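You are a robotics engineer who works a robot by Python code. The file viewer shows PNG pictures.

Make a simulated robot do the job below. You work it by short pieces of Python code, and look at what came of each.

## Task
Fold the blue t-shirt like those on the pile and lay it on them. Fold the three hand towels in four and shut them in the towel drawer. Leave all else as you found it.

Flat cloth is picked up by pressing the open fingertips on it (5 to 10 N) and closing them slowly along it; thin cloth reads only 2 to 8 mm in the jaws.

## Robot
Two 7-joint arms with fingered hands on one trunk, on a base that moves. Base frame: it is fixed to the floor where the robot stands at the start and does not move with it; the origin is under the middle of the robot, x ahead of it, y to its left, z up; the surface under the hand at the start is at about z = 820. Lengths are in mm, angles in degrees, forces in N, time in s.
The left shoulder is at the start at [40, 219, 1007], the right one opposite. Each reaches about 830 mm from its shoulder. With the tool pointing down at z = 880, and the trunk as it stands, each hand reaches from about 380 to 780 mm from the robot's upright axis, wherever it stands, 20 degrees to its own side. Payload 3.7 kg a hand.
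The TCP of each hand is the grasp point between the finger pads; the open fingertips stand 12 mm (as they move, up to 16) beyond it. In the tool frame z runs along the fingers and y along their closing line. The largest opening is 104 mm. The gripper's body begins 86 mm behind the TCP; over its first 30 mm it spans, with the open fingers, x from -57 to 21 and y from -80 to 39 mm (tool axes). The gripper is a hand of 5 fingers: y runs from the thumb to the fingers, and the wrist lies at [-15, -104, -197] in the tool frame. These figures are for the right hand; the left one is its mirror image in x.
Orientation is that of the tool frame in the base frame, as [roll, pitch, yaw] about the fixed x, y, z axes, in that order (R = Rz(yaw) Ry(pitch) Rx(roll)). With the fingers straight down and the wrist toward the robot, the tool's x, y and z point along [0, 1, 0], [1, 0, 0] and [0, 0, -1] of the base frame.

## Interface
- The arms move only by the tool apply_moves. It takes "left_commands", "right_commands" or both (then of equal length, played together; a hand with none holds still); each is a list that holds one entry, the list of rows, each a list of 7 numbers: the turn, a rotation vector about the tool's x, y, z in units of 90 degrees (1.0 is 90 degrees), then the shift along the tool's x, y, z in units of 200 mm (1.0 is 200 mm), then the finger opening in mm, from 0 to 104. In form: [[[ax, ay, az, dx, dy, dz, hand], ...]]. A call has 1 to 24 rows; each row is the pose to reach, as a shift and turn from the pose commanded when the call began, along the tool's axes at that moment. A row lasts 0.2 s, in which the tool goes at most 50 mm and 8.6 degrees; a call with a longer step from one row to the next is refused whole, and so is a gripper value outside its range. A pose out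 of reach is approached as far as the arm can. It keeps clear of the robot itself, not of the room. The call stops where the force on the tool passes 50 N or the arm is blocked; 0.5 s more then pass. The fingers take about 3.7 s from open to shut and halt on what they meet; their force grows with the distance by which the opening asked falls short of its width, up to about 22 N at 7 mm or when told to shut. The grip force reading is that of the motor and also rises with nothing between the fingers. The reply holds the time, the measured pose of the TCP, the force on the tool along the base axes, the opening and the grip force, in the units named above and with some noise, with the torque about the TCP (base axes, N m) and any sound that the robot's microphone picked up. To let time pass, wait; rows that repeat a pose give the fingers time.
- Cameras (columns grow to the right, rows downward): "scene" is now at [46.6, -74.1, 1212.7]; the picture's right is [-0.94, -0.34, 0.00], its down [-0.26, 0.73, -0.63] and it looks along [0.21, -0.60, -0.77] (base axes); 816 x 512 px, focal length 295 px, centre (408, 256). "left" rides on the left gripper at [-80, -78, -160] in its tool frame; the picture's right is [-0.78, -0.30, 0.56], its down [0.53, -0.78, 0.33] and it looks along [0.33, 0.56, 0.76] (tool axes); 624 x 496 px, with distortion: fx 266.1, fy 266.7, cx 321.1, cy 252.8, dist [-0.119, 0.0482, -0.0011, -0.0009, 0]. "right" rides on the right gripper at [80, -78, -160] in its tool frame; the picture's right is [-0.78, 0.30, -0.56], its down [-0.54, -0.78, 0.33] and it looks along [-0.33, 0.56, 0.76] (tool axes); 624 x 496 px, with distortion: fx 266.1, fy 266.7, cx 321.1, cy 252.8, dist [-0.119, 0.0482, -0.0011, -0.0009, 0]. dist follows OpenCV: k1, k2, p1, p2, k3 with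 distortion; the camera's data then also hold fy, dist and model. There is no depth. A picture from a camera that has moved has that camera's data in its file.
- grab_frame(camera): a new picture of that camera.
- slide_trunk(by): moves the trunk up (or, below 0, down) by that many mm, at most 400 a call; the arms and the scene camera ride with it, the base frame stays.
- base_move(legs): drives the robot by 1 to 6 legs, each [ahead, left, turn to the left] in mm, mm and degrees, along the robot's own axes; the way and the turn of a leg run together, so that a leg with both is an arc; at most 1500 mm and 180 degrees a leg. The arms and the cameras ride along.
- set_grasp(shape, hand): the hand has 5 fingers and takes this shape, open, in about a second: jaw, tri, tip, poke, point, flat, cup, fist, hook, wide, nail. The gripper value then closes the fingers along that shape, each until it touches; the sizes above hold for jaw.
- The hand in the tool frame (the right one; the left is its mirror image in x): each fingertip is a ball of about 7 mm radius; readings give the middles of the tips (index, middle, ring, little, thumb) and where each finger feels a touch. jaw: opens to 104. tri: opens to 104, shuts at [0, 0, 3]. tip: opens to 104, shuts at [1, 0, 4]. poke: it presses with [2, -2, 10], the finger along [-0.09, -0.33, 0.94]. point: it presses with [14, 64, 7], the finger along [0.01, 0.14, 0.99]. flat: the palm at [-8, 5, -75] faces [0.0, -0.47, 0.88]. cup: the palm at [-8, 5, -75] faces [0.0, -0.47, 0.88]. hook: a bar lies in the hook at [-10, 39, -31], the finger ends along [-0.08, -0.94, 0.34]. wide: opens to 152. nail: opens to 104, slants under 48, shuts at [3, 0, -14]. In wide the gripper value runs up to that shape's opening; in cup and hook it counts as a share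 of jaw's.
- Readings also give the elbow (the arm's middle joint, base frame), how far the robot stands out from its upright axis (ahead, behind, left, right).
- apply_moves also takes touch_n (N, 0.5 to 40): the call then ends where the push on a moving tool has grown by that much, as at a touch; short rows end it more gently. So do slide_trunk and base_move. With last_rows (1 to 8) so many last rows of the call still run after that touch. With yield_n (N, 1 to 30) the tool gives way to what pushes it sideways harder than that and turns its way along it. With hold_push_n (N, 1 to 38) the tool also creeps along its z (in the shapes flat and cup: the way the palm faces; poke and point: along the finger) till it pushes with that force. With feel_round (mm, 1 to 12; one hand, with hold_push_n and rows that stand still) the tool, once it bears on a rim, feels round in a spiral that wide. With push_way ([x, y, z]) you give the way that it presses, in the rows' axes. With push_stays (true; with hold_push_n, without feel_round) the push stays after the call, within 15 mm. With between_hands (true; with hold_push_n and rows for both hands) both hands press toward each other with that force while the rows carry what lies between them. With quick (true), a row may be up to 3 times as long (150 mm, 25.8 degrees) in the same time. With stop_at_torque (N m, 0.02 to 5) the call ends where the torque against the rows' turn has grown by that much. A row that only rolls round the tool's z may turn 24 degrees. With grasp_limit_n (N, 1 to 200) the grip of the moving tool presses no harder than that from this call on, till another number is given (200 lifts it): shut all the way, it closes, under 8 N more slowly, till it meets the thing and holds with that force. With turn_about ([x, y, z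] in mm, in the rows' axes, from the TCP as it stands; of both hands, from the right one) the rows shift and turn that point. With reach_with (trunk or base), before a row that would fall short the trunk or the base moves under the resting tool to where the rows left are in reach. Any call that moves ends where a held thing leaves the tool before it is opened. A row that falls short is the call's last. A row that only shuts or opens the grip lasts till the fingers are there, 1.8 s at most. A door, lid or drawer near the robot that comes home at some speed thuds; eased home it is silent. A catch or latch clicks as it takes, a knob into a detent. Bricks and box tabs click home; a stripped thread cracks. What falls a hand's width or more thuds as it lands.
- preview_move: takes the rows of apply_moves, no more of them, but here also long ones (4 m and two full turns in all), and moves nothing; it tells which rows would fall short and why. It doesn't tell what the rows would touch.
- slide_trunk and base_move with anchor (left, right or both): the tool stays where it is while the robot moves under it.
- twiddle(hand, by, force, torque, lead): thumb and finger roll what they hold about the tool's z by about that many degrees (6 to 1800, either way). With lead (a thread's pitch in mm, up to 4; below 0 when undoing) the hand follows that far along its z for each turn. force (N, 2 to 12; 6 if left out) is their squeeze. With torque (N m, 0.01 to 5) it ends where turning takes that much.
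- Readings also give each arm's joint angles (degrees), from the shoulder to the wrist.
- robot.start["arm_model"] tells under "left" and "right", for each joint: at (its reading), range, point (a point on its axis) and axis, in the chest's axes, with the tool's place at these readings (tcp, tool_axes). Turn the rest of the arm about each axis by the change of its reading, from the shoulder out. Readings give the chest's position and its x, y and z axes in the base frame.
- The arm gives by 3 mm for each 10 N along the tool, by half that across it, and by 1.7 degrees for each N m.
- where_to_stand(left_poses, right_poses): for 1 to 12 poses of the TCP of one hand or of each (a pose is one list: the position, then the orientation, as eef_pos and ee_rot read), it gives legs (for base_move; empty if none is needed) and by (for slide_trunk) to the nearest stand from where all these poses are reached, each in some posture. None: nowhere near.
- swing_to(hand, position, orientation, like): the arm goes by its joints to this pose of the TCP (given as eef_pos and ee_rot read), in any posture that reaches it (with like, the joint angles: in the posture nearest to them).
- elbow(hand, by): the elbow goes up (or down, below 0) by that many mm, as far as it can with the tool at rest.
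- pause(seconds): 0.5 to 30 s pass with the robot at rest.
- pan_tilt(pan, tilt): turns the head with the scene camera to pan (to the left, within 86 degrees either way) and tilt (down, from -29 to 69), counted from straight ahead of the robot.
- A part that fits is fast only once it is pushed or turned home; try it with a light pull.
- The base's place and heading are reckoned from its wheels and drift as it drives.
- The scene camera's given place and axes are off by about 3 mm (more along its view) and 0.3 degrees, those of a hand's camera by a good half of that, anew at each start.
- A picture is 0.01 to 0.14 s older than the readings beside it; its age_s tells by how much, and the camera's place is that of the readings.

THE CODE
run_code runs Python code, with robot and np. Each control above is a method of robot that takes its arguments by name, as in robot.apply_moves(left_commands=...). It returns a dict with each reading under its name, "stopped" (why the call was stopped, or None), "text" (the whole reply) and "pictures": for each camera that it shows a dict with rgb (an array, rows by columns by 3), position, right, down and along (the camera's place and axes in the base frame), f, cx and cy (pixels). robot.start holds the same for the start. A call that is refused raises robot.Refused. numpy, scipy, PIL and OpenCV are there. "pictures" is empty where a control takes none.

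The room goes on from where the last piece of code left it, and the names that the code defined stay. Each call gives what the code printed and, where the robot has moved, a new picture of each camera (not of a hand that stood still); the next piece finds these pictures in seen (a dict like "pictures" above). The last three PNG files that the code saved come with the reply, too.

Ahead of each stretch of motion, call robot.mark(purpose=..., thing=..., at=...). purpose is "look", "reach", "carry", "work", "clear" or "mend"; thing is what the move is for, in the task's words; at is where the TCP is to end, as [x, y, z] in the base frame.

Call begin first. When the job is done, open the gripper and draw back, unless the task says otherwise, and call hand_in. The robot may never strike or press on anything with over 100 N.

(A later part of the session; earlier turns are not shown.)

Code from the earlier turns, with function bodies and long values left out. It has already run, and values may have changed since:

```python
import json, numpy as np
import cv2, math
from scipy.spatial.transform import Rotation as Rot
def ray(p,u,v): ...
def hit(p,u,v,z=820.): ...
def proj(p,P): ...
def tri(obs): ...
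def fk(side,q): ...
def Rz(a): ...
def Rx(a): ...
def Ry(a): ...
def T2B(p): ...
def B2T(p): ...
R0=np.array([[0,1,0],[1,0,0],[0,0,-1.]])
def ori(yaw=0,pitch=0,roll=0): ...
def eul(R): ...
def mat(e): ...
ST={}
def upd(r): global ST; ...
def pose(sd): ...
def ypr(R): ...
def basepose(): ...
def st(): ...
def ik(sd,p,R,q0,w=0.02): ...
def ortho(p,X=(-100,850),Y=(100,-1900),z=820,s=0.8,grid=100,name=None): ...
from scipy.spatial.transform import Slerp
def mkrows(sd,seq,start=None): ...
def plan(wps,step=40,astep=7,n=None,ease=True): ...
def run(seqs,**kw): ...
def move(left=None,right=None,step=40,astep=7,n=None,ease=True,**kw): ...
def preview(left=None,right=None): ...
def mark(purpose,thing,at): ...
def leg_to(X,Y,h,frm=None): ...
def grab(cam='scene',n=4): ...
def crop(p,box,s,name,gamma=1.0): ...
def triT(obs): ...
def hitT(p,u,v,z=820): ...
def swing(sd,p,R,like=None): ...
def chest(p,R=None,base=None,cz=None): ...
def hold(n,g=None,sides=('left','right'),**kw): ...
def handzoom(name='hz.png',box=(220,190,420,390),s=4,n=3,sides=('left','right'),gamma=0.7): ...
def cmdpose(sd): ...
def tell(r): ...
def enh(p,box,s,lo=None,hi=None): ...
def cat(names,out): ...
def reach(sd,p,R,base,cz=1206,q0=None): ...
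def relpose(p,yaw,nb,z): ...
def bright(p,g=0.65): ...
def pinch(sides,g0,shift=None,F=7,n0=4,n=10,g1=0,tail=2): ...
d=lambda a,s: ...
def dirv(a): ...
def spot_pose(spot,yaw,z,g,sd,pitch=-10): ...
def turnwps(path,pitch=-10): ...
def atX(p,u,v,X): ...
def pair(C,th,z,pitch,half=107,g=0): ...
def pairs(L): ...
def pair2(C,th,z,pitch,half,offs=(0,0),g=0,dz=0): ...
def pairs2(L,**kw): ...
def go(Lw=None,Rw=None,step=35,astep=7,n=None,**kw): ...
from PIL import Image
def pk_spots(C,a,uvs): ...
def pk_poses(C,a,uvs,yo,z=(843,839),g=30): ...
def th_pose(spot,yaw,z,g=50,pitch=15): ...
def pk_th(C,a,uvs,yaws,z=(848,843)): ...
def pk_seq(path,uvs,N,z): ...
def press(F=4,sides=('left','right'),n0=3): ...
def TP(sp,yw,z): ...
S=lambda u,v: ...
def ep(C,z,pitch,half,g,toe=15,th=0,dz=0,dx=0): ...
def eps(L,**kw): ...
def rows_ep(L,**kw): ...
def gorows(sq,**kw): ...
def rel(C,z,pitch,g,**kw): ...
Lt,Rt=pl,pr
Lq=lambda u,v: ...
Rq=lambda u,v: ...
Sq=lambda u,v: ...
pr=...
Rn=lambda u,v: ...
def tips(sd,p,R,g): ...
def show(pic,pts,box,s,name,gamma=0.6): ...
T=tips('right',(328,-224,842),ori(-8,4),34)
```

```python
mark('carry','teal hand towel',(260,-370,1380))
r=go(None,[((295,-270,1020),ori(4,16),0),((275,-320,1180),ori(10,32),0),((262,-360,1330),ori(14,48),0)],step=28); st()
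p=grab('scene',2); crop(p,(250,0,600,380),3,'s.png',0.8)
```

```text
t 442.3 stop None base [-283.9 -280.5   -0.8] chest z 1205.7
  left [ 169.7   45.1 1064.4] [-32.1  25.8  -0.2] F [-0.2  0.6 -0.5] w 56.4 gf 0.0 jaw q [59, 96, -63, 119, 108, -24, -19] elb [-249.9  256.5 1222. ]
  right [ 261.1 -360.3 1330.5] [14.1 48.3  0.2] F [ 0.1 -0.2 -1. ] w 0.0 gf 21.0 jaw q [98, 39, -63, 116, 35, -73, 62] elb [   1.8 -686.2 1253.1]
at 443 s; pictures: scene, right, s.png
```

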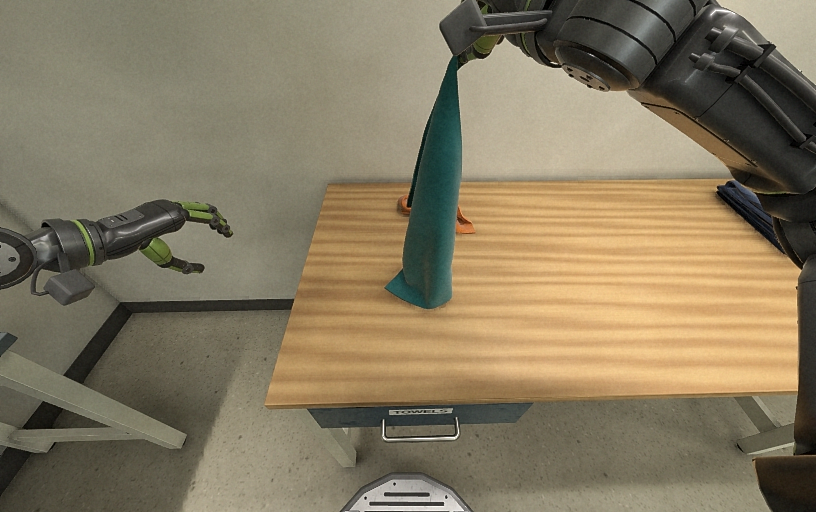

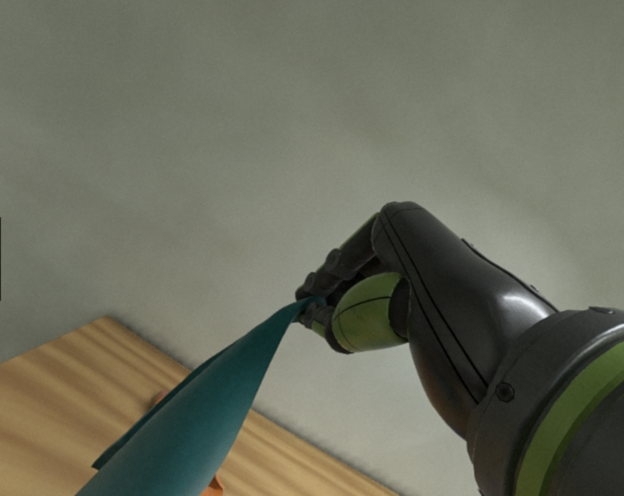

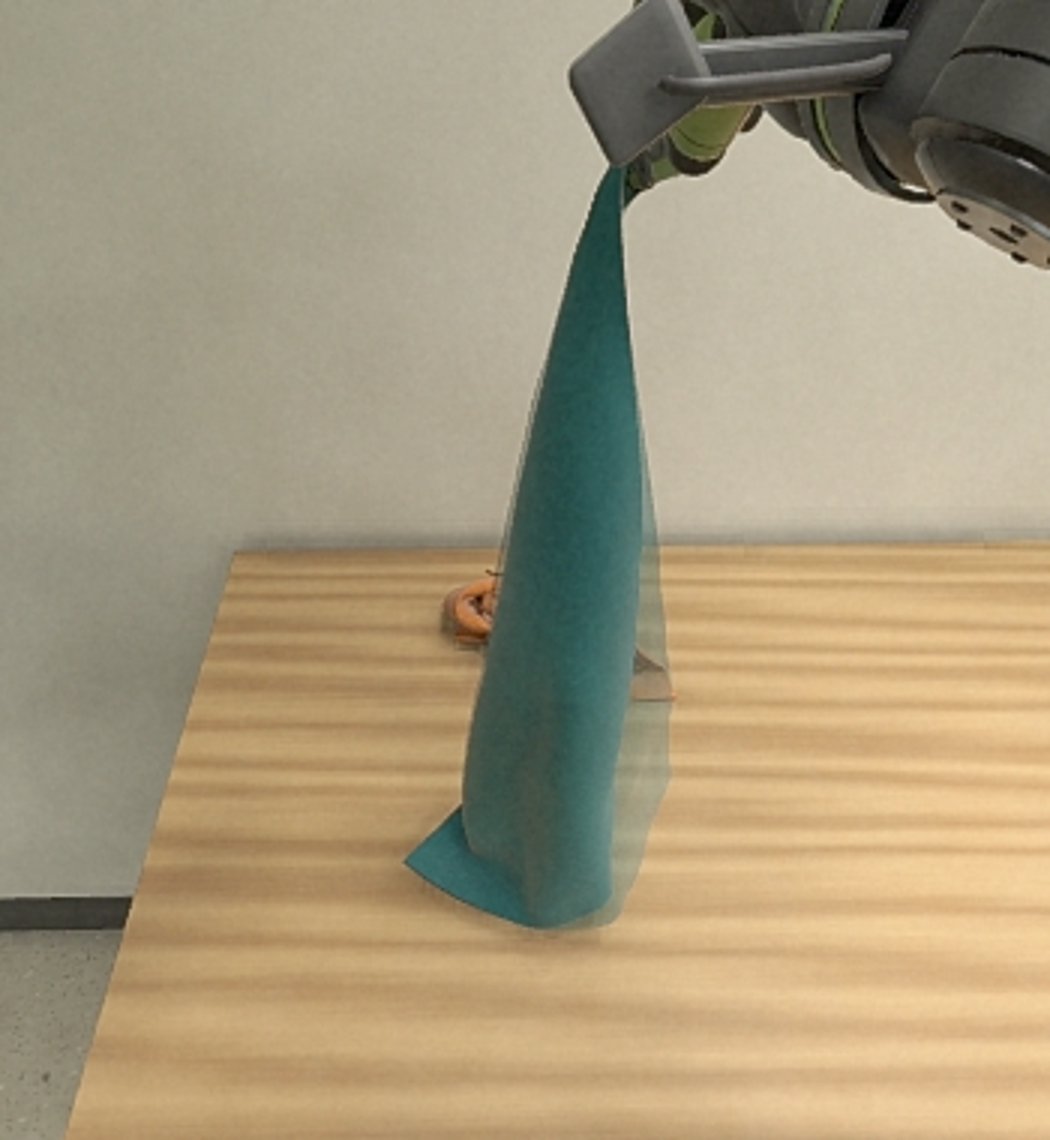

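```python
pl=grab('left',2);pr=grab('right',2);p=grab('scene',2)
crop(p,(340,30,520,330),3.3,'a.png',0.7);crop(pr,(40,270,340,496),3,'b.png',0.6);cat(['a.png','b.png'],'z.png')
Image.fromarray(pl['rgb']).save('l.png')
```

```text
at 446 s; pictures: z.png, l.png
```

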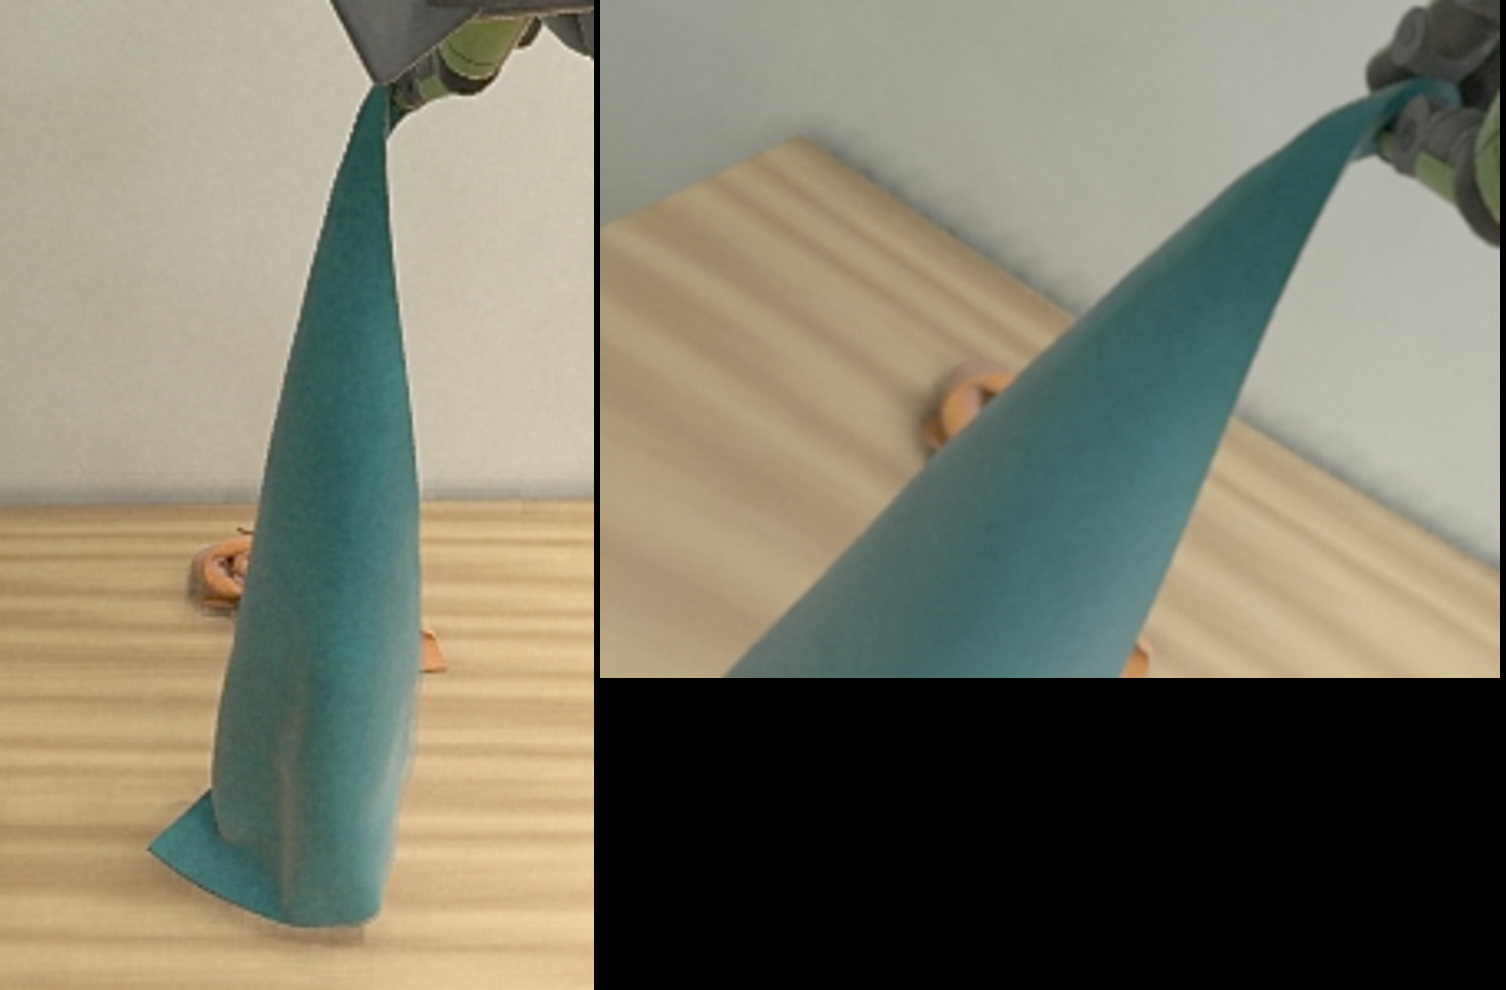

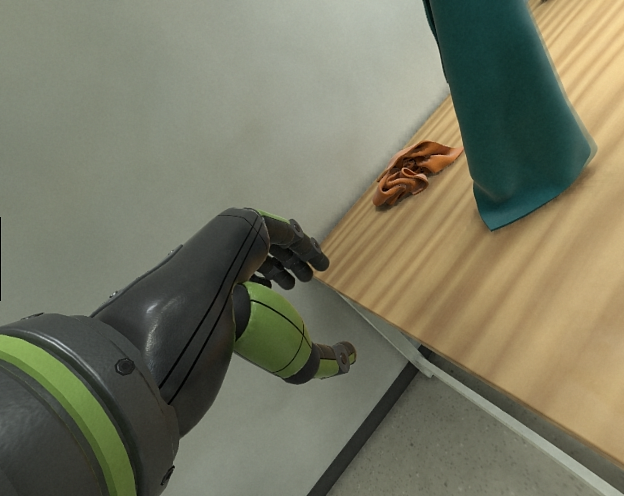

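```python
def o3(psi,pitch,o): return Rz(psi)@Ry(-pitch)@Rz(o)@R0
def thumbhead(R): v=-R[:,1]; return np.degrees(np.arctan2(v[1],v[0]))%360, v[2]
for psi,pit,o in [(60,60,90),(70,60,90),(70,70,90),(60,50,100),(55,60,110),(80,70,80),(50,65,100)]:
    R=o3(psi,pit,o)
    for P in [(215,-330,1415),(250,-340,1415)]:
        print(psi,pit,o,P,np.round(thumbhead(R),1),reach('right',np.array(P,float),R,basepose(),q0=[98,39,-63,116,35,-73,62]),(np.array(P)+R@np.array([80,-78,-160.])).round())
```

```text
60 60 90 (215, -330, 1415) [330.  -0.] ([101, 8, -13, 50, 102, -111, -104], np.float64(0.2), np.float64(0.0), array([ 345., -257.,   79.])) [ 193. -524. 1426.]
60 60 90 (250, -340, 1415) [330.  -0.] ([124, 17, -97, 30, -8, 99, 48], np.float64(0.4), np.float64(0.0), array([ 297., -292.,  171.])) [ 228. -534. 1426.]
70 60 90 (215, -330, 1415) [340.  -0.] ([123, 17, -93, 32, -7, 105, 46], np.float64(0.4), np.float64(0.0), array([ 299., -289.,  169.])) [ 227. -524. 1426.]
70 60 90 (250, -340, 1415) [340.  -0.] ([122, 9, -101, 15, -1, 113, 42], np.float64(14.2), np.float64(1.2), array([ 310., -249.,  165.])) [ 262. -534. 1426.]
70 70 90 (215, -330, 1415) [340.  -0.] ([119, 25, -88, 46, -6, 94, 41], np.float64(0.2), np.float64(0.0), array([ 298., -332.,  146.])) [ 228. -524. 1395.]
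70 70 90 (250, -340, 1415) [340.  -0.] ([119, 13, -92, 19, -3, 108, 37], np.float64(0.9), np.float64(0.1), array([ 315., -269.,  151.])) [ 263. -534. 1395.]
60 50 100 (215, -330, 1415) [336.5   0.1] ([120, 10, -61, 27, 135, -113, -124], np.float64(1.2), np.float64(0.1), array([ 306., -258.,  169.])) [ 211. -518. 1468.]
60 50 100 (250, -340, 1415) [336.5   0.1] ([125, 8, -95, 17, 162, -113, -135], np.float64(17.7), np.float64(1.5), array([ 298., -242.,  184.])) [ 246. -528. 1468.]
55 60 110 (215, -330, 1415) [335.3   0.3] ([131, 23, -99, 48, -15, 93, 40], np.float64(0.2), np.float64(0.0), array([ 268., -321.,  196.])) [ 204. -521. 1453.]
55 60 110 (250, -340, 1415) [335.3   0.3] ([128, 14, -101, 28, -14, 103, 34], np.float64(0.5), np.float64(0.0), array([ 288., -274.,  191.])) [ 239. -531. 1453.]
80 70 80 (215, -330, 1415) [346.5  -0.2] ([116, 17, -86, 30, -1, 106, 46], np.float64(0.5), np.float64(0.0), array([ 317., -289.,  138.])) [ 245. -520. 1383.]
80 70 80 (250, -340, 1415) [346.5  -0.2] ([115, 11, -88, 16, 0, 113, 44], np.float64(17.7), np.float64(1.5), array([ 324., -258.,  136.])) [ 280. -530. 1383.]
50 65 100 (215, -330, 1415) [324.3   0.2] ([130, 32, -97, 64, -14, 76, 49], np.float64(0.1), np.float64(0.0), array([ 255., -368.,  180.])) [ 174. -521. 1423.]
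50 65 100 (250, -340, 1415) [324.3   0.2] ([128, 27, -98, 51, -13, 82, 44], np.float64(0.2), np.float64(0.0), array([ 272., -342.,  178.])) [ 209. -531. 1423.]
at 446 s; pictures: none, as the robot has not moved
```

```python
for P in [(175,-370,1412),(190,-330,1412),(150,-340,1412)]:
  for psi,pit,o in [(72,65,90),(80,70,85),(65,60,100)]:
    R=o3(psi,pit,o)
    Rw=[((250,-362,1400),o3(20,52,8),0),((215,-362,1412),o3((20+psi)/2,(52+pit)/2,o/2),0),(P,R,0)]
    sq=plan({'right':Rw},step=25,astep=6.5); N=len(sq['right'])
    idx=list(range(N)) if N<=24 else list(np.linspace(0,N-1,24).round().astype(int))
    t=robot.preview_move(right_commands=[mkrows('right',[sq['right'][i] for i in idx])])['text']
    print(P,psi,pit,o,N,t[:260].replace('\n',' / '))
```

```text
(175, -370, 1412) 72 65 90 22 every row is in reach / right fingertips at the last pose, as now bent (base frame): [[323.0, -641.0, 1403.0], [330.0, -637.0, 1422.0], [333.0, -635.0, 1436.0], [328.0, -637.0, 1455.0], [332.0, -646.0, 1411.0]]
(175, -370, 1412) 80 70 85 23 every row is in reach / right fingertips at the last pose, as now bent (base frame): [[323.0, -641.0, 1404.0], [330.0, -637.0, 1422.0], [332.0, -638.0, 1437.0], [328.0, -642.0, 1456.0], [332.0, -645.0, 1411.0]]
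(175, -370, 1412) 65 60 100 23 every row is in reach / right fingertips at the last pose, as now bent (base frame): [[323.0, -643.0, 1403.0], [330.0, -635.0, 1421.0], [332.0, -632.0, 1435.0], [327.0, -630.0, 1454.0], [332.0, -647.0, 1412.0]]
(190, -330, 1412) 72 65 90 22 every row is in reach / right fingertips at the last pose, as now bent (base frame): [[353.0, -611.0, 1403.0], [360.0, -606.0, 1421.0], [363.0, -605.0, 1436.0], [358.0, -607.0, 1455.0], [362.0, -616.0, 1411.0]]
(190, -330, 1412) 80 70 85 23 every row is in reach / right fingertips at the last pose, as now bent (base frame): [[353.0, -610.0, 1404.0], [360.0, -607.0, 1422.0], [362.0, -607.0, 1437.0], [358.0, -612.0, 1456.0], [363.0, -615.0, 1411.0]]
(190, -330, 1412) 65 60 100 23 every row is in reach / right fingertips at the last pose, as now bent (base frame): [[354.0, -613.0, 1403.0], [360.0, -605.0, 1420.0], [362.0, -601.0, 1435.0], [357.0, -600.0, 1454.0], [362.0, -616.0, 1412.0]]
(150, -340, 1412) 72 65 90 22 every row is in reach / right fingertips at the last pose, as now bent (base frame): [[313.0, -604.0, 1403.0], [320.0, -599.0, 1421.0], [322.0, -598.0, 1436.0], [318.0, -599.0, 1455.0], [322.0, -609.0, 1411.0]]
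(150, -340, 1412) 80 70 85 23 every row is in reach / right fingertips at the last pose, as now bent (base frame): [[312.0, -603.0, 1404.0], [319.0, -599.0, 1422.0], [322.0, -600.0, 1437.0], [318.0, -604.0, 1456.0], [322.0, -608.0, 1411.0]]
(150, -340, 1412) 65 60 100 23 every row is in reach / right fingertips at the last pose, as now bent (base frame): [[313.0, -605.0, 1403.0], [320.0, -597.0, 1420.0], [321.0, -594.0, 1435.0], [316.0, -592.0, 1454.0], [322.0, -609.0, 1412.0]]
at 447 s; pictures: scene
```

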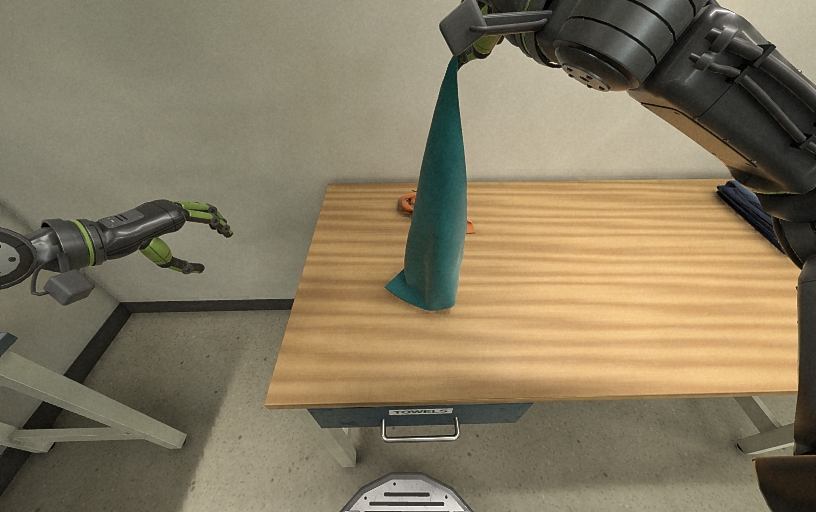

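```python
mark('carry','teal hand towel',(190,-330,1412))
Rw=[((250,-358,1400),o3(20,52,8),0),((220,-345,1412),o3(46,58,45),0),((190,-330,1412),o3(72,65,90),0)]
RL=o3(-70,80,90); R0L=cmdpose('left')[1]; sl=Slerp([0,1],Rot.from_matrix([R0L,RL]))
Lw=[((165,25,1080),sl(0.2).as_matrix(),58),((155,-25,1110),sl(0.6).as_matrix(),62),((140,-75,1135),RL,66)]
r=go(Lw,Rw,step=25,astep=6.5)
if r:
    r=upd(robot.pan_tilt(pan=-3,tilt=34)); r=upd(robot.pause(seconds=1.5)); st()
    p=grab('scene',1); crop(p,(300,40,560,460),2.4,'s.png',0.65)
```

```text
t 454.9 stop None base [-283.9 -280.5   -0.8] chest z 1207.1
  left [ 140.8  -75.3 1135. ] [ 20.1   0.4 -80. ] F [-0.4  0.6 -0.6] w 65.1 gf 0.0 jaw q [32, 97, -48, 137, 141, 14, 27] elb [-242.7  255.5 1233.9]
  right [ 189.6 -330.  1411.5] [162.1  -0.  -65. ] F [ 0.2  0.1 -0.7] w 0.0 gf 22.1 jaw q [103, 17, -36, 49, 132, -105, -116] elb [  43.  -583.8 1293. ]
at 455 s; pictures: scene, right, left, s.png
```

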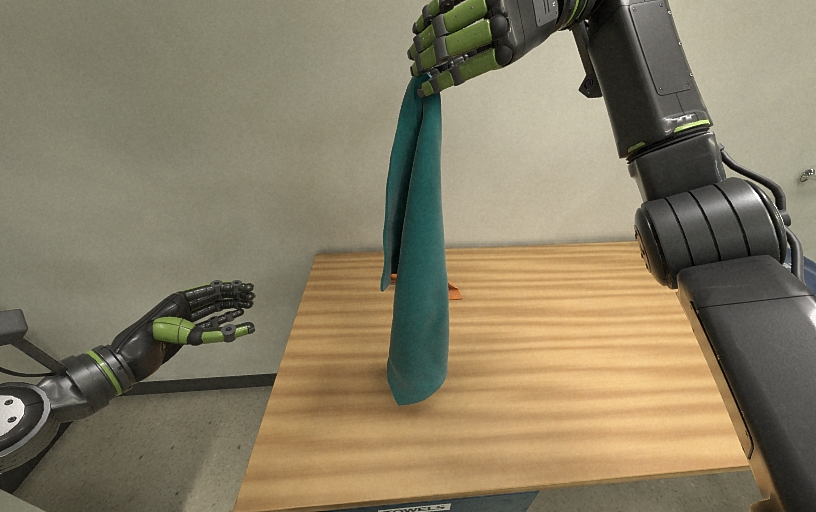

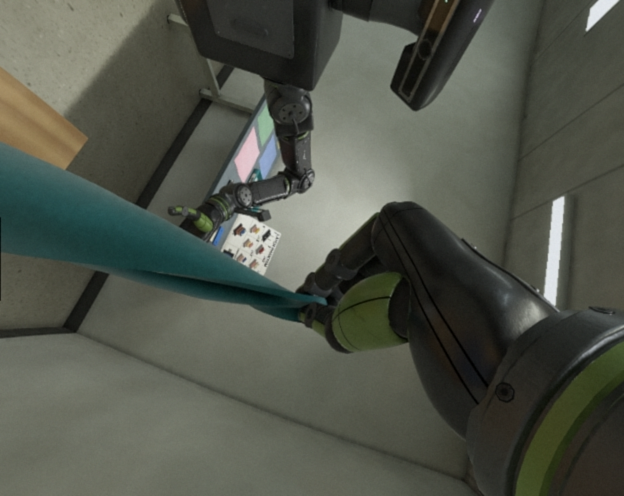

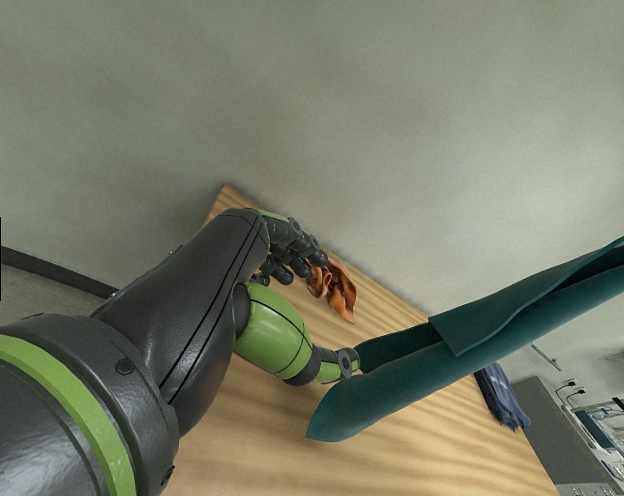

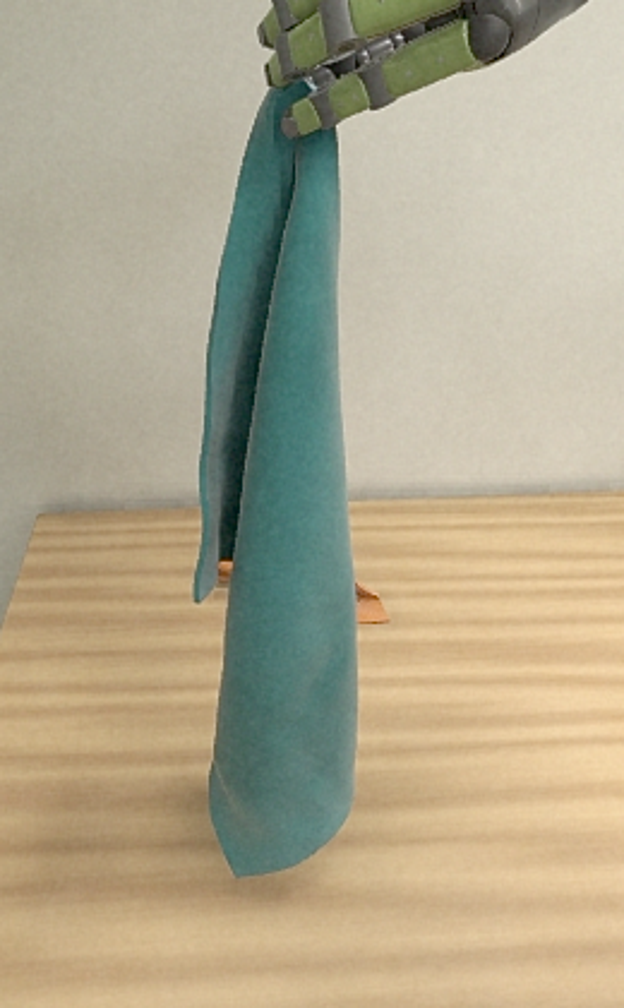

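```python
pl=grab('left',2);p=grab('scene',2)
crop(p,(360,200,430,310),8,'a.png',0.6);crop(pl,(390,260,550,400),6,'b.png',0.6);cat(['a.png','b.png'],'z.png')
```

```text
at 455 s; pictures: z.png
```

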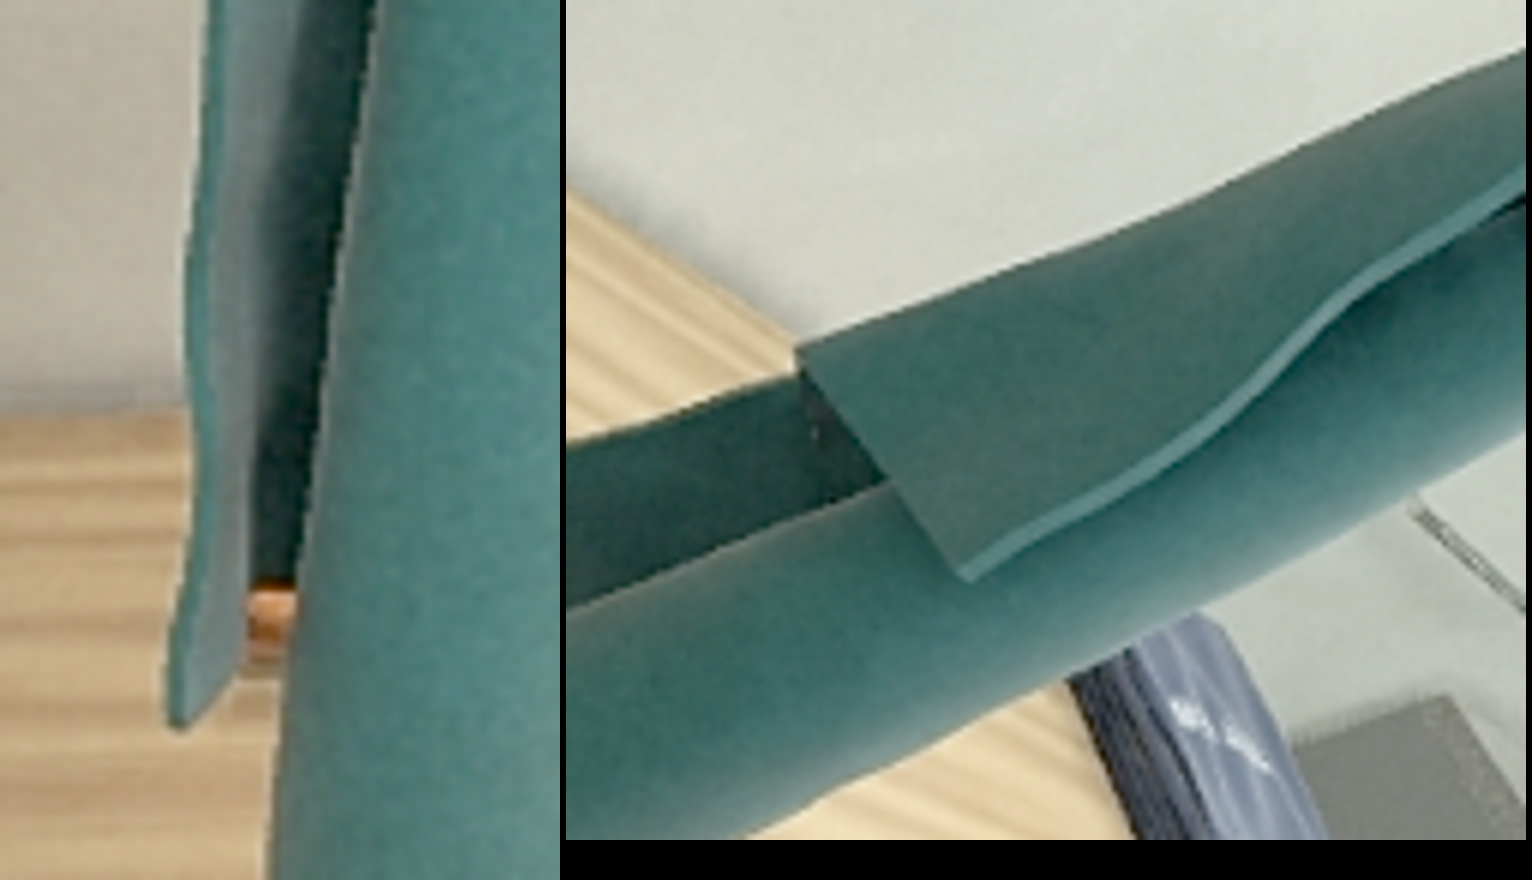

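```python
Sq=lambda u,v:(p,360+u/8-.5,200+v/8-.5); Lq=lambda u,v:(pl,390+(u-566)/6-.5,260+v/6-.5)
D,e=triT([Sq(178,726),Lq(968,578)]);print('D',D,e)
def tricurve(a,pic,poly):
    """point a=(pic,u,v) against a polyline in another picture"""
    best=None
    for i in range(len(poly)-1):
        for f in np.linspace(0,1,21):
            q=(1-f)*np.array(poly[i][1:])+f*np.array(poly[i+1][1:]); P,e=triT([a,(pic,*q)])
            if best is None or e.sum()<best[1]: best=(P,e.sum())
    return best
edge=[Sq(178,726),Sq(180,620),Sq(200,520),Sq(207,420),Sq(197,300),Sq(205,150),Sq(215,0)]
for uv in [(1080,510),(1200,432),(1340,300),(1520,178)]: print(uv,tricurve(Lq(*uv),p,edge))
print('long edge',tricurve(Lq(797,352),p,[Sq(178,726),Sq(235,675),Sq(250,590)]),tricurve(Lq(890,480),p,[Sq(178,726),Sq(235,675),Sq(250,590)]))
for X in (150,180,210): print('tube left side',X,atX(p,360+290/8,200+650/8,X),'right side',atX(p,447,290,X))
```

```text
D [ 155.3 -267.3 1146.9] [3.4 3.4]
(1080, 510) (array([ 155.7, -268.3, 1168.3]), np.float64(0.4))
(1200, 432) (array([ 160.4, -272.7, 1192.2]), np.float64(0.2))
(1340, 300) (array([ 171. , -274.5, 1224. ]), np.float64(0.4))
(1520, 178) (array([ 176.2, -276.7, 1258.2]), np.float64(0.2))
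long edge (array([ 221. , -279.7, 1125.2]), np.float64(0.2)) (array([ 179.4, -271.3, 1136.4]), np.float64(0.2))
tube left side 150 [ 150.  -288.8 1171.6] right side [ 150.  -363.2 1151.2]
tube left side 180 [ 180.  -289.2 1147.2] right side [ 180.  -370.4 1125. ]
tube left side 210 [ 210.  -289.7 1122.9] right side [ 210.  -377.6 1098.8]
at 455 s; pictures: none, as the robot has not moved
```

```python
RG=o3(-30,73,90)
mark('reach','teal hand towel',(186,-278,1164))
r=go([((105,-160,1165),o3(-50,76,90),52),((104,-246,1186),RG,44)],None,step=28)
if r:
    st(); pl=grab('left',2);p=grab('scene',2)
    T=tips('left',(180,-262,1164),RG,44)
    show(pl,T,(220,150,520,450),3,'z.png'); crop(p,(300,170,480,350),5,'s.png',0.65)
```

```text
NOT RUN: left hand would fall short: row 2, 3, 4, 5, 6, 7, 8 (row 2: joint 4 at its end (1 is at the shoulder); short by 21.0 mm and 4.0 degrees; the last pose is in reach with the trunk moved by -50.0 mm; with reach_with the robot looks for a place from which the rows are in reach)
at 455 s; pictures: scene
```

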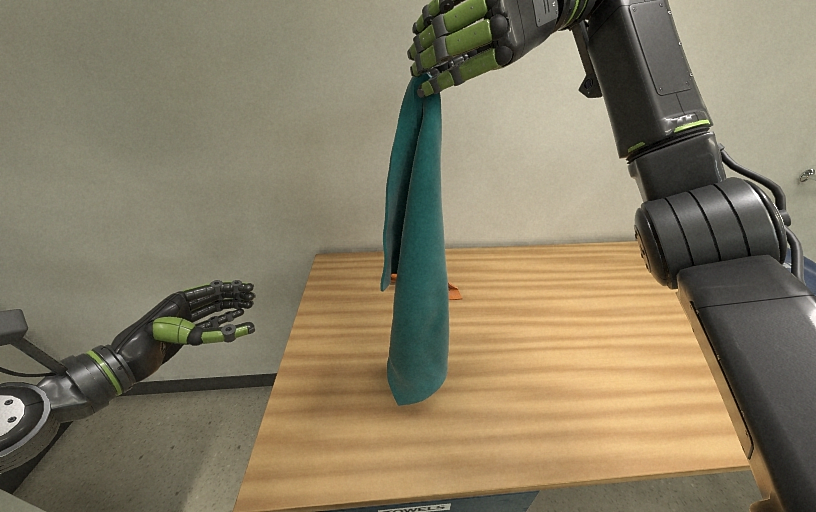

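```python
RG=o3(-30,60,90)
r=go([((190,-140,1150),o3(-58,70,90),56),((172,-200,1175),o3(-46,60,90),48),((135,-232,1190),o3(-36,56,90),44),((118,-250,1192),RG,44)],None,step=26)
if r:
    st(); pl=grab('left',2);p=grab('scene',2)
    T=tips('left',(180,-262,1164),RG,44)
    show(pl,T,(220,150,520,450),3,'z.png'); crop(p,(300,170,480,350),5,'s.png',0.65)
```

```text
NOT RUN: left hand would fall short: row 4, 5, 6, 7, 8, 9, 10 (row 4: joint 2, 5 at its end (1 is at the shoulder); short by 7.0 mm and 2.0 degrees; another posture of the arm reaches the last pose; with reach_with the robot looks for a place from which the rows are in reach)
at 455 s; pictures: scene
```

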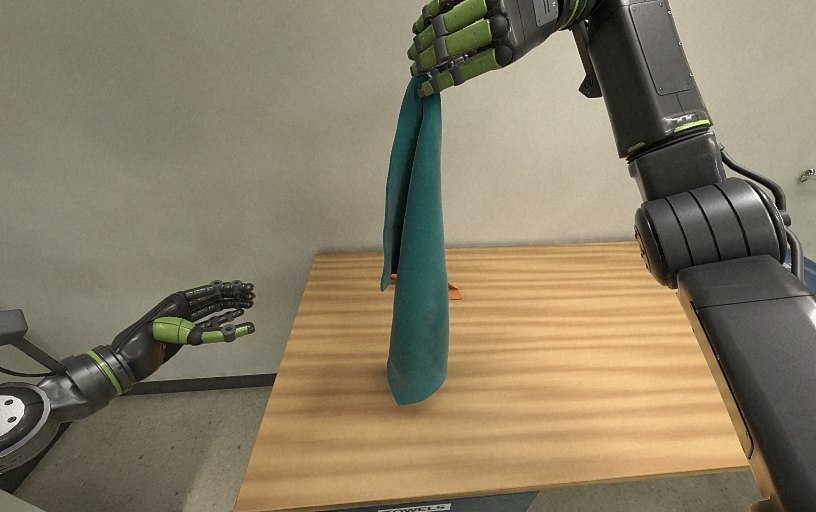

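```python
for P,R in [((140.8,-75.3,1135),RL),((190,-140,1150),o3(-58,70,90)),((118,-250,1192),RG),((186,-278,1164),RG)]:
    print(reach('left',np.array(P,float),R,basepose()))
r=upd(robot.elbow(hand='left',by=-250)); st()
Lw=[((190,-140,1150),o3(-58,70,90),56),((172,-200,1175),o3(-46,60,90),48),((135,-232,1190),o3(-36,56,90),44),((118,-250,1192),RG,44)]
r=go(Lw,None,step=26)
if r:
    st(); pl=grab('left',2);p=grab('scene',2)
    T=tips('left',(180,-262,1164),RG,44)
    show(pl,T,(220,150,520,450),3,'z.png'); crop(p,(300,170,480,350),5,'s.png',0.65)
```

```text
([5, 22, 26, 137, 67, -70, 66], np.float64(0.1), np.float64(0.0), array([  82.,  346., -289.]))
([23, 15, 1, 141, 28, -87, 83], np.float64(0.0), np.float64(0.0), array([ 180.,  303., -273.]))
([29, -21, -44, 140, -55, -113, 80], np.float64(24.6), np.float64(2.7), array([ 193.,   94., -247.]))
([37, -17, -41, 126, -44, -113, 92], np.float64(0.1), np.float64(0.0), array([ 233.,  113., -228.]))
t 456.4 stop None base [-283.9 -280.5   -0.8] chest z 1206.4
  left [ 140.8  -75.2 1134.5] [ 20.    0.2 -79.9] F [-0.3  0.6 -0.4] w 65.1 gf 0.0 jaw q [70, 95, -84, 137, 158, 11, 8] elb [-248.9  257.1 1212.1]
  right [ 189.7 -329.6 1411.9] [162.1  -0.  -65. ] F [ 0.2 -0.1 -0.7] w 0.0 gf 21.9 jaw q [104, 17, -38, 49, 134, -105, -117] elb [  41.3 -585.5 1295.9]
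NOT RUN: left hand would fall short: row 4, 5, 6, 7, 8, 9, 10 (row 4: joint 2, 5 at its end (1 is at the shoulder); short by 7.0 mm and 2.0 degrees; another posture of the arm reaches the last pose; with reach_with the robot looks for a place from which the rows are in reach)
at 457 s; pictures: scene
```

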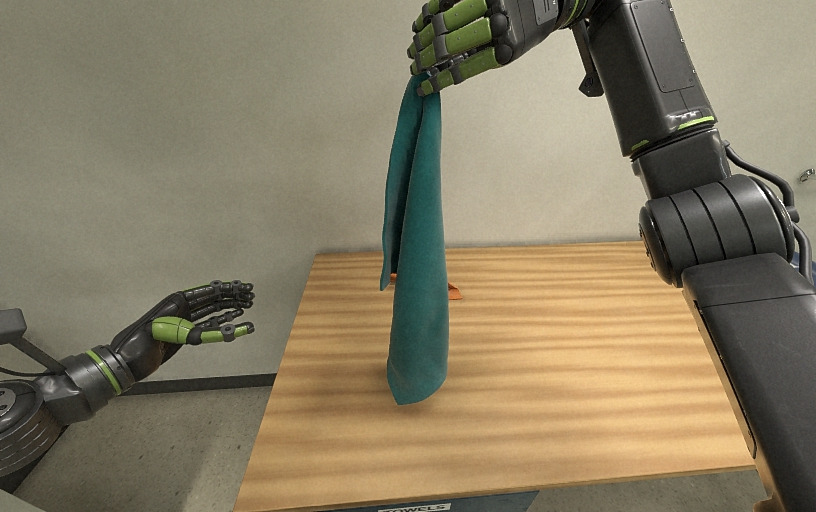

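```python
def pv(Lw=None,Rw=None,step=26,astep=7):
    wps={sd:w for sd,w in (('left',Lw),('right',Rw)) if w is not None}
    sq=plan(wps,step=step,astep=astep); N=len(next(iter(sq.values()))); idx=list(range(N)) if N<=24 else list(np.linspace(0,N-1,24).round().astype(int))
    t=robot.preview_move(**{sd+'_commands':[mkrows(sd,[s[i] for i in idx])] for sd,s in sq.items()})['text']
    print(N,' / '.join(l for l in t.split('\n') if 'fingertips' not in l)[:300])
for a in [(20,65,90),(30,60,75),(46,58,45),(40,62,60)]: print(a,np.round(thumbhead(o3(*a)),1))
pv(None,[((235,-345,1412),o3(22,65,85),0)])
for psi in (-65,-80):
  for pit in (72,85):
    Rg=o3(psi,pit,90); print(psi,pit,end=' ')
    pv([((230,-180,1170),Rg,44),((262,-290,1164),Rg,44),((262,-290,1164),Rg,0),((240,-180,1250),o3(-40,55,45),0),((220,-165,1330),ep((0,0),0,45,0,0)[0][1],0)],None)
```

```text
(20, 65, 90) [290.  -0.]
(30, 60, 75) [292.4  -0.2]
(46, 58, 45) [288.1  -0.6]
(40, 62, 60) [294.8  -0.4]
9 every row is in reach
-65 72 21 left hand would fall short: row 7, 8, 9, 10, 11, 12, 13, 14, 15, 16, 17, 18, 19, 20, 21 (row 7: joint 2, 5 at its end (1 is at the shoulder); short by 16.0 mm and 0.0 degrees; another posture of the arm reaches the last pose; with reach_with the robot looks for a place from which the rows are in rea
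-65 85 22 left hand would fall short: row 9, 10, 11, 12, 13, 14, 15, 16, 17, 18, 19, 20, 21, 22 (row 9: joint 2, 5 at its end (1 is at the shoulder); short by 12.0 mm and 1.0 degrees; another posture of the arm reaches the last pose; with reach_with the robot looks for a place from which the rows are in reach
-80 72 22 left hand would fall short: row 11, 12, 13, 14, 15, 16, 17, 18, 19, 20, 21, 22 (row 11: joint 2, 5 at its end (1 is at the shoulder); short by 3.0 mm and 1.0 degrees; another posture of the arm reaches the last pose; with reach_with the robot looks for a place from which the rows are in reach)
-80 85 23 left hand would fall short: row 14, 15, 16, 17, 18, 19, 20, 21, 22, 23 (row 14: joint 2, 5 at its end (1 is at the shoulder); short by 5.0 mm and 2.0 degrees; another posture of the arm reaches the last pose; with reach_with the robot looks for a place from which the rows are in reach)
at 457 s; pictures: scene
```

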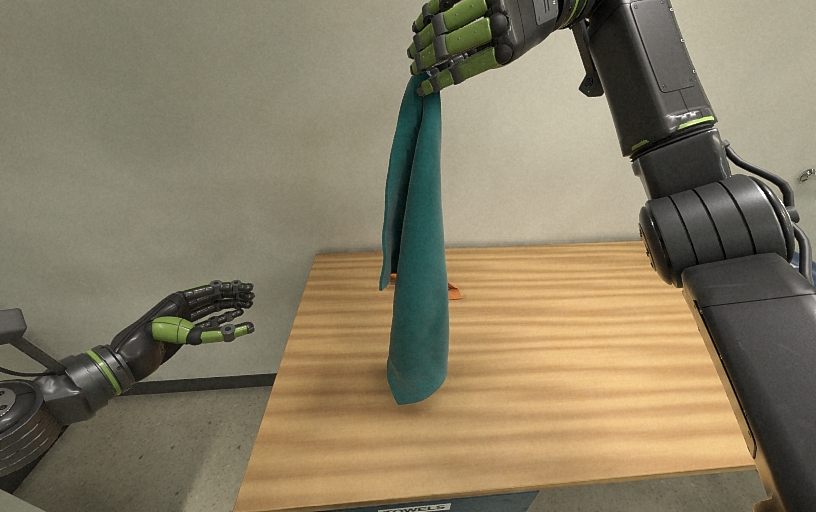

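```python
q0=np.array(ST['left_joint angles'])
for P,Rg in [((215,-70,1150),o3(-75,75,90)),((230,-130,1170),o3(-70,75,90))]:
    a=reach('left',np.array(P,float),Rg,basepose()); print(a); q1=np.array(a[0],float)
    for f in np.linspace(0,1,7):
        o=fk('left',q0+(q1-q0)*f); print(round(f,2),np.round(o[0]+[-284,-280,1206]),np.round(o[2][3]+[-284,-280,1206]))
```

```text
([21, 31, 13, 120, 70, -69, 63], np.float64(0.0), np.float64(0.0), array([ 153.,  390., -243.]))
0.0 [ 140.  -69. 1136.] [-252.  259. 1210.]
0.17 [ 117. -150. 1171.] [-198.  255. 1189.]
0.33 [  93. -197. 1190.] [-153.  241. 1155.]
0.5 [  91. -213. 1201.] [-123.  218. 1110.]
0.67 [ 119. -200. 1206.] [-109.  188. 1059.]
0.83 [ 166. -152. 1196.] [-111.  151. 1008.]
1.0 [ 210.  -69. 1150.] [-130.  108.  961.]
([28, 25, 3, 125, 51, -72, 77], np.float64(0.0), np.float64(0.0), array([ 192.,  354., -244.]))
0.0 [ 140.  -69. 1136.] [-252.  259. 1210.]
0.17 [ 107. -161. 1167.] [-192.  254. 1187.]
0.33 [  76. -215. 1179.] [-143.  237. 1151.]
0.5 [  74. -240. 1185.] [-106.  209. 1106.]
0.67 [ 109. -237. 1193.] [ -86.  172. 1057.]
0.83 [ 168. -200. 1196.] [ -81.  127. 1007.]
1.0 [ 228. -121. 1168.] [-92.  76. 962.]
at 457 s; pictures: none, as the robot has not moved
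```

```python
mark('carry','teal hand towel',(235,-345,1412))
r=go(None,[((235,-345,1412),o3(22,65,85),0)],step=20,astep=5)
mark('reach','teal hand towel',(225,-100,1160))
r=swing('left',np.array((222,-95,1160.)),o3(-72,75,90),like=[24,28,8,122,60,-70,70]); st()
r=upd(robot.pause(seconds=1.0))
pl=grab('left',1);p=grab('scene',1)
crop(p,(330,60,520,420),2.6,'a.png',0.6);crop(pl,(300,180,624,460),3,'b.png',0.6);cat(['a.png','b.png'],'z.png')
```

```text
t 462.3 stop None base [-283.9 -280.5   -0.8] chest z 1205.7
  left [ 222.8  -94.7 1160. ] [ 18.   -0.2 -74.9] F [-0.3  0.5 -0.4] w 65.1 gf 0.1 jaw q [53, 77, -50, 123, 59, -22, 107] elb [-163.4  243.  1163.1]
  right [ 235.2 -345.6 1411.9] [110.    4.3 -64.8] F [ 0.4 -0.  -1.2] w 0.0 gf 21.4 jaw q [104, 35, -49, 88, 102, -65, -69] elb [   4.5 -672.8 1280.9]
at 464 s; pictures: scene, right, left, z.png
```

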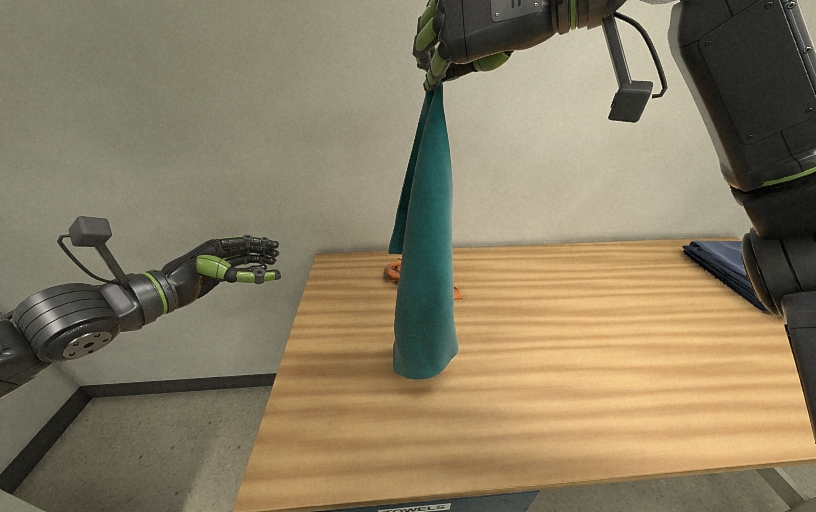

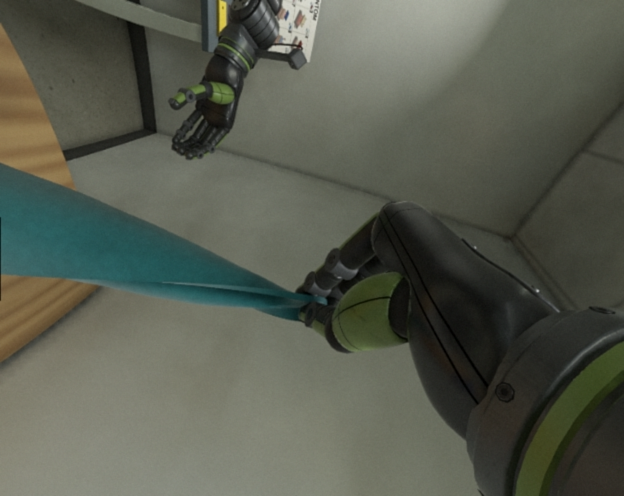

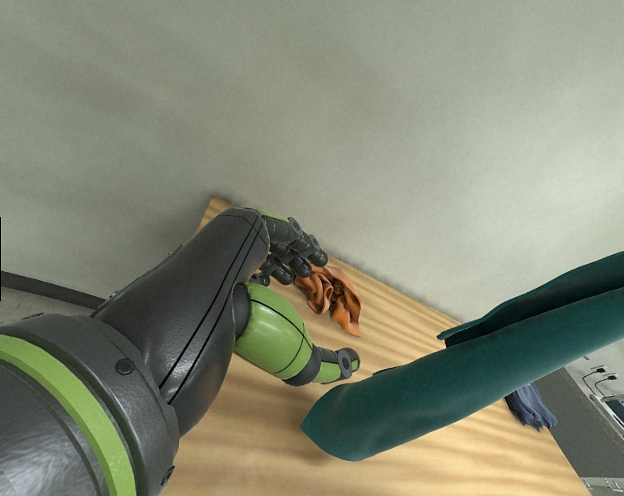

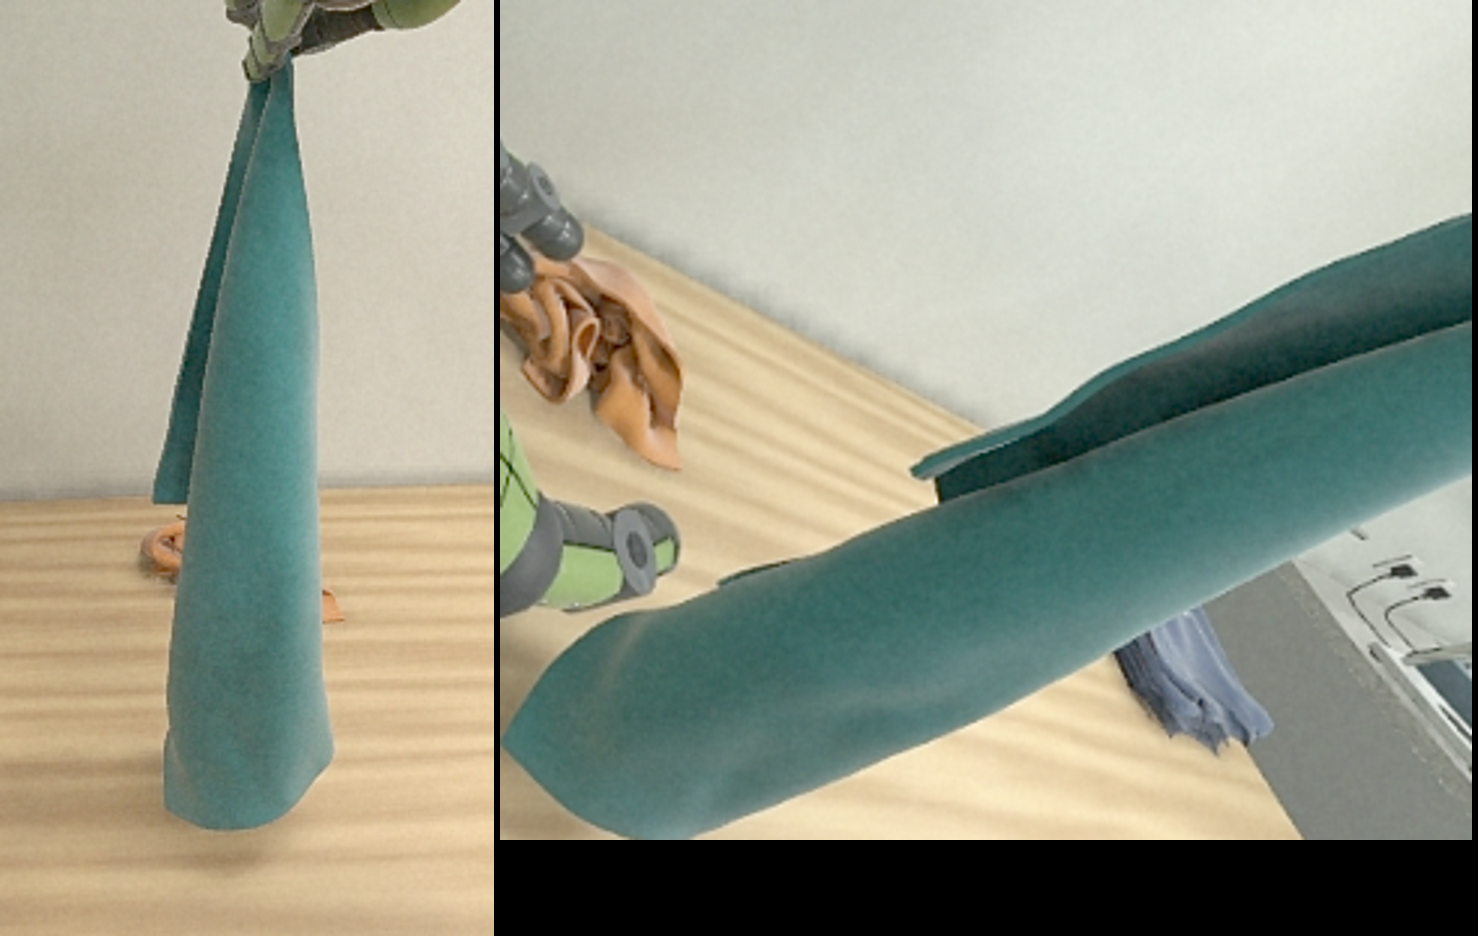

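```python
pl=grab('left',2);p=grab('scene',2)
crop(p,(375,190,425,270),10,'a.png',0.6);crop(pl,(420,280,520,370),9,'b.png',0.6);cat(['a.png','b.png'],'z.png')
print(triT([(p,330+154/2.6-.5,60+502/2.6-.5),(pl,300+415/3-.5,180+472/3-.5)]), B2T(pl['position']) if 'B2T' in globals() else '')
```

```text
(array([ 255.1, -278.7, 1147.1]), array([2.4, 2.4])) [ 108.4    7.  1279.1]
at 464 s; pictures: z.png
```

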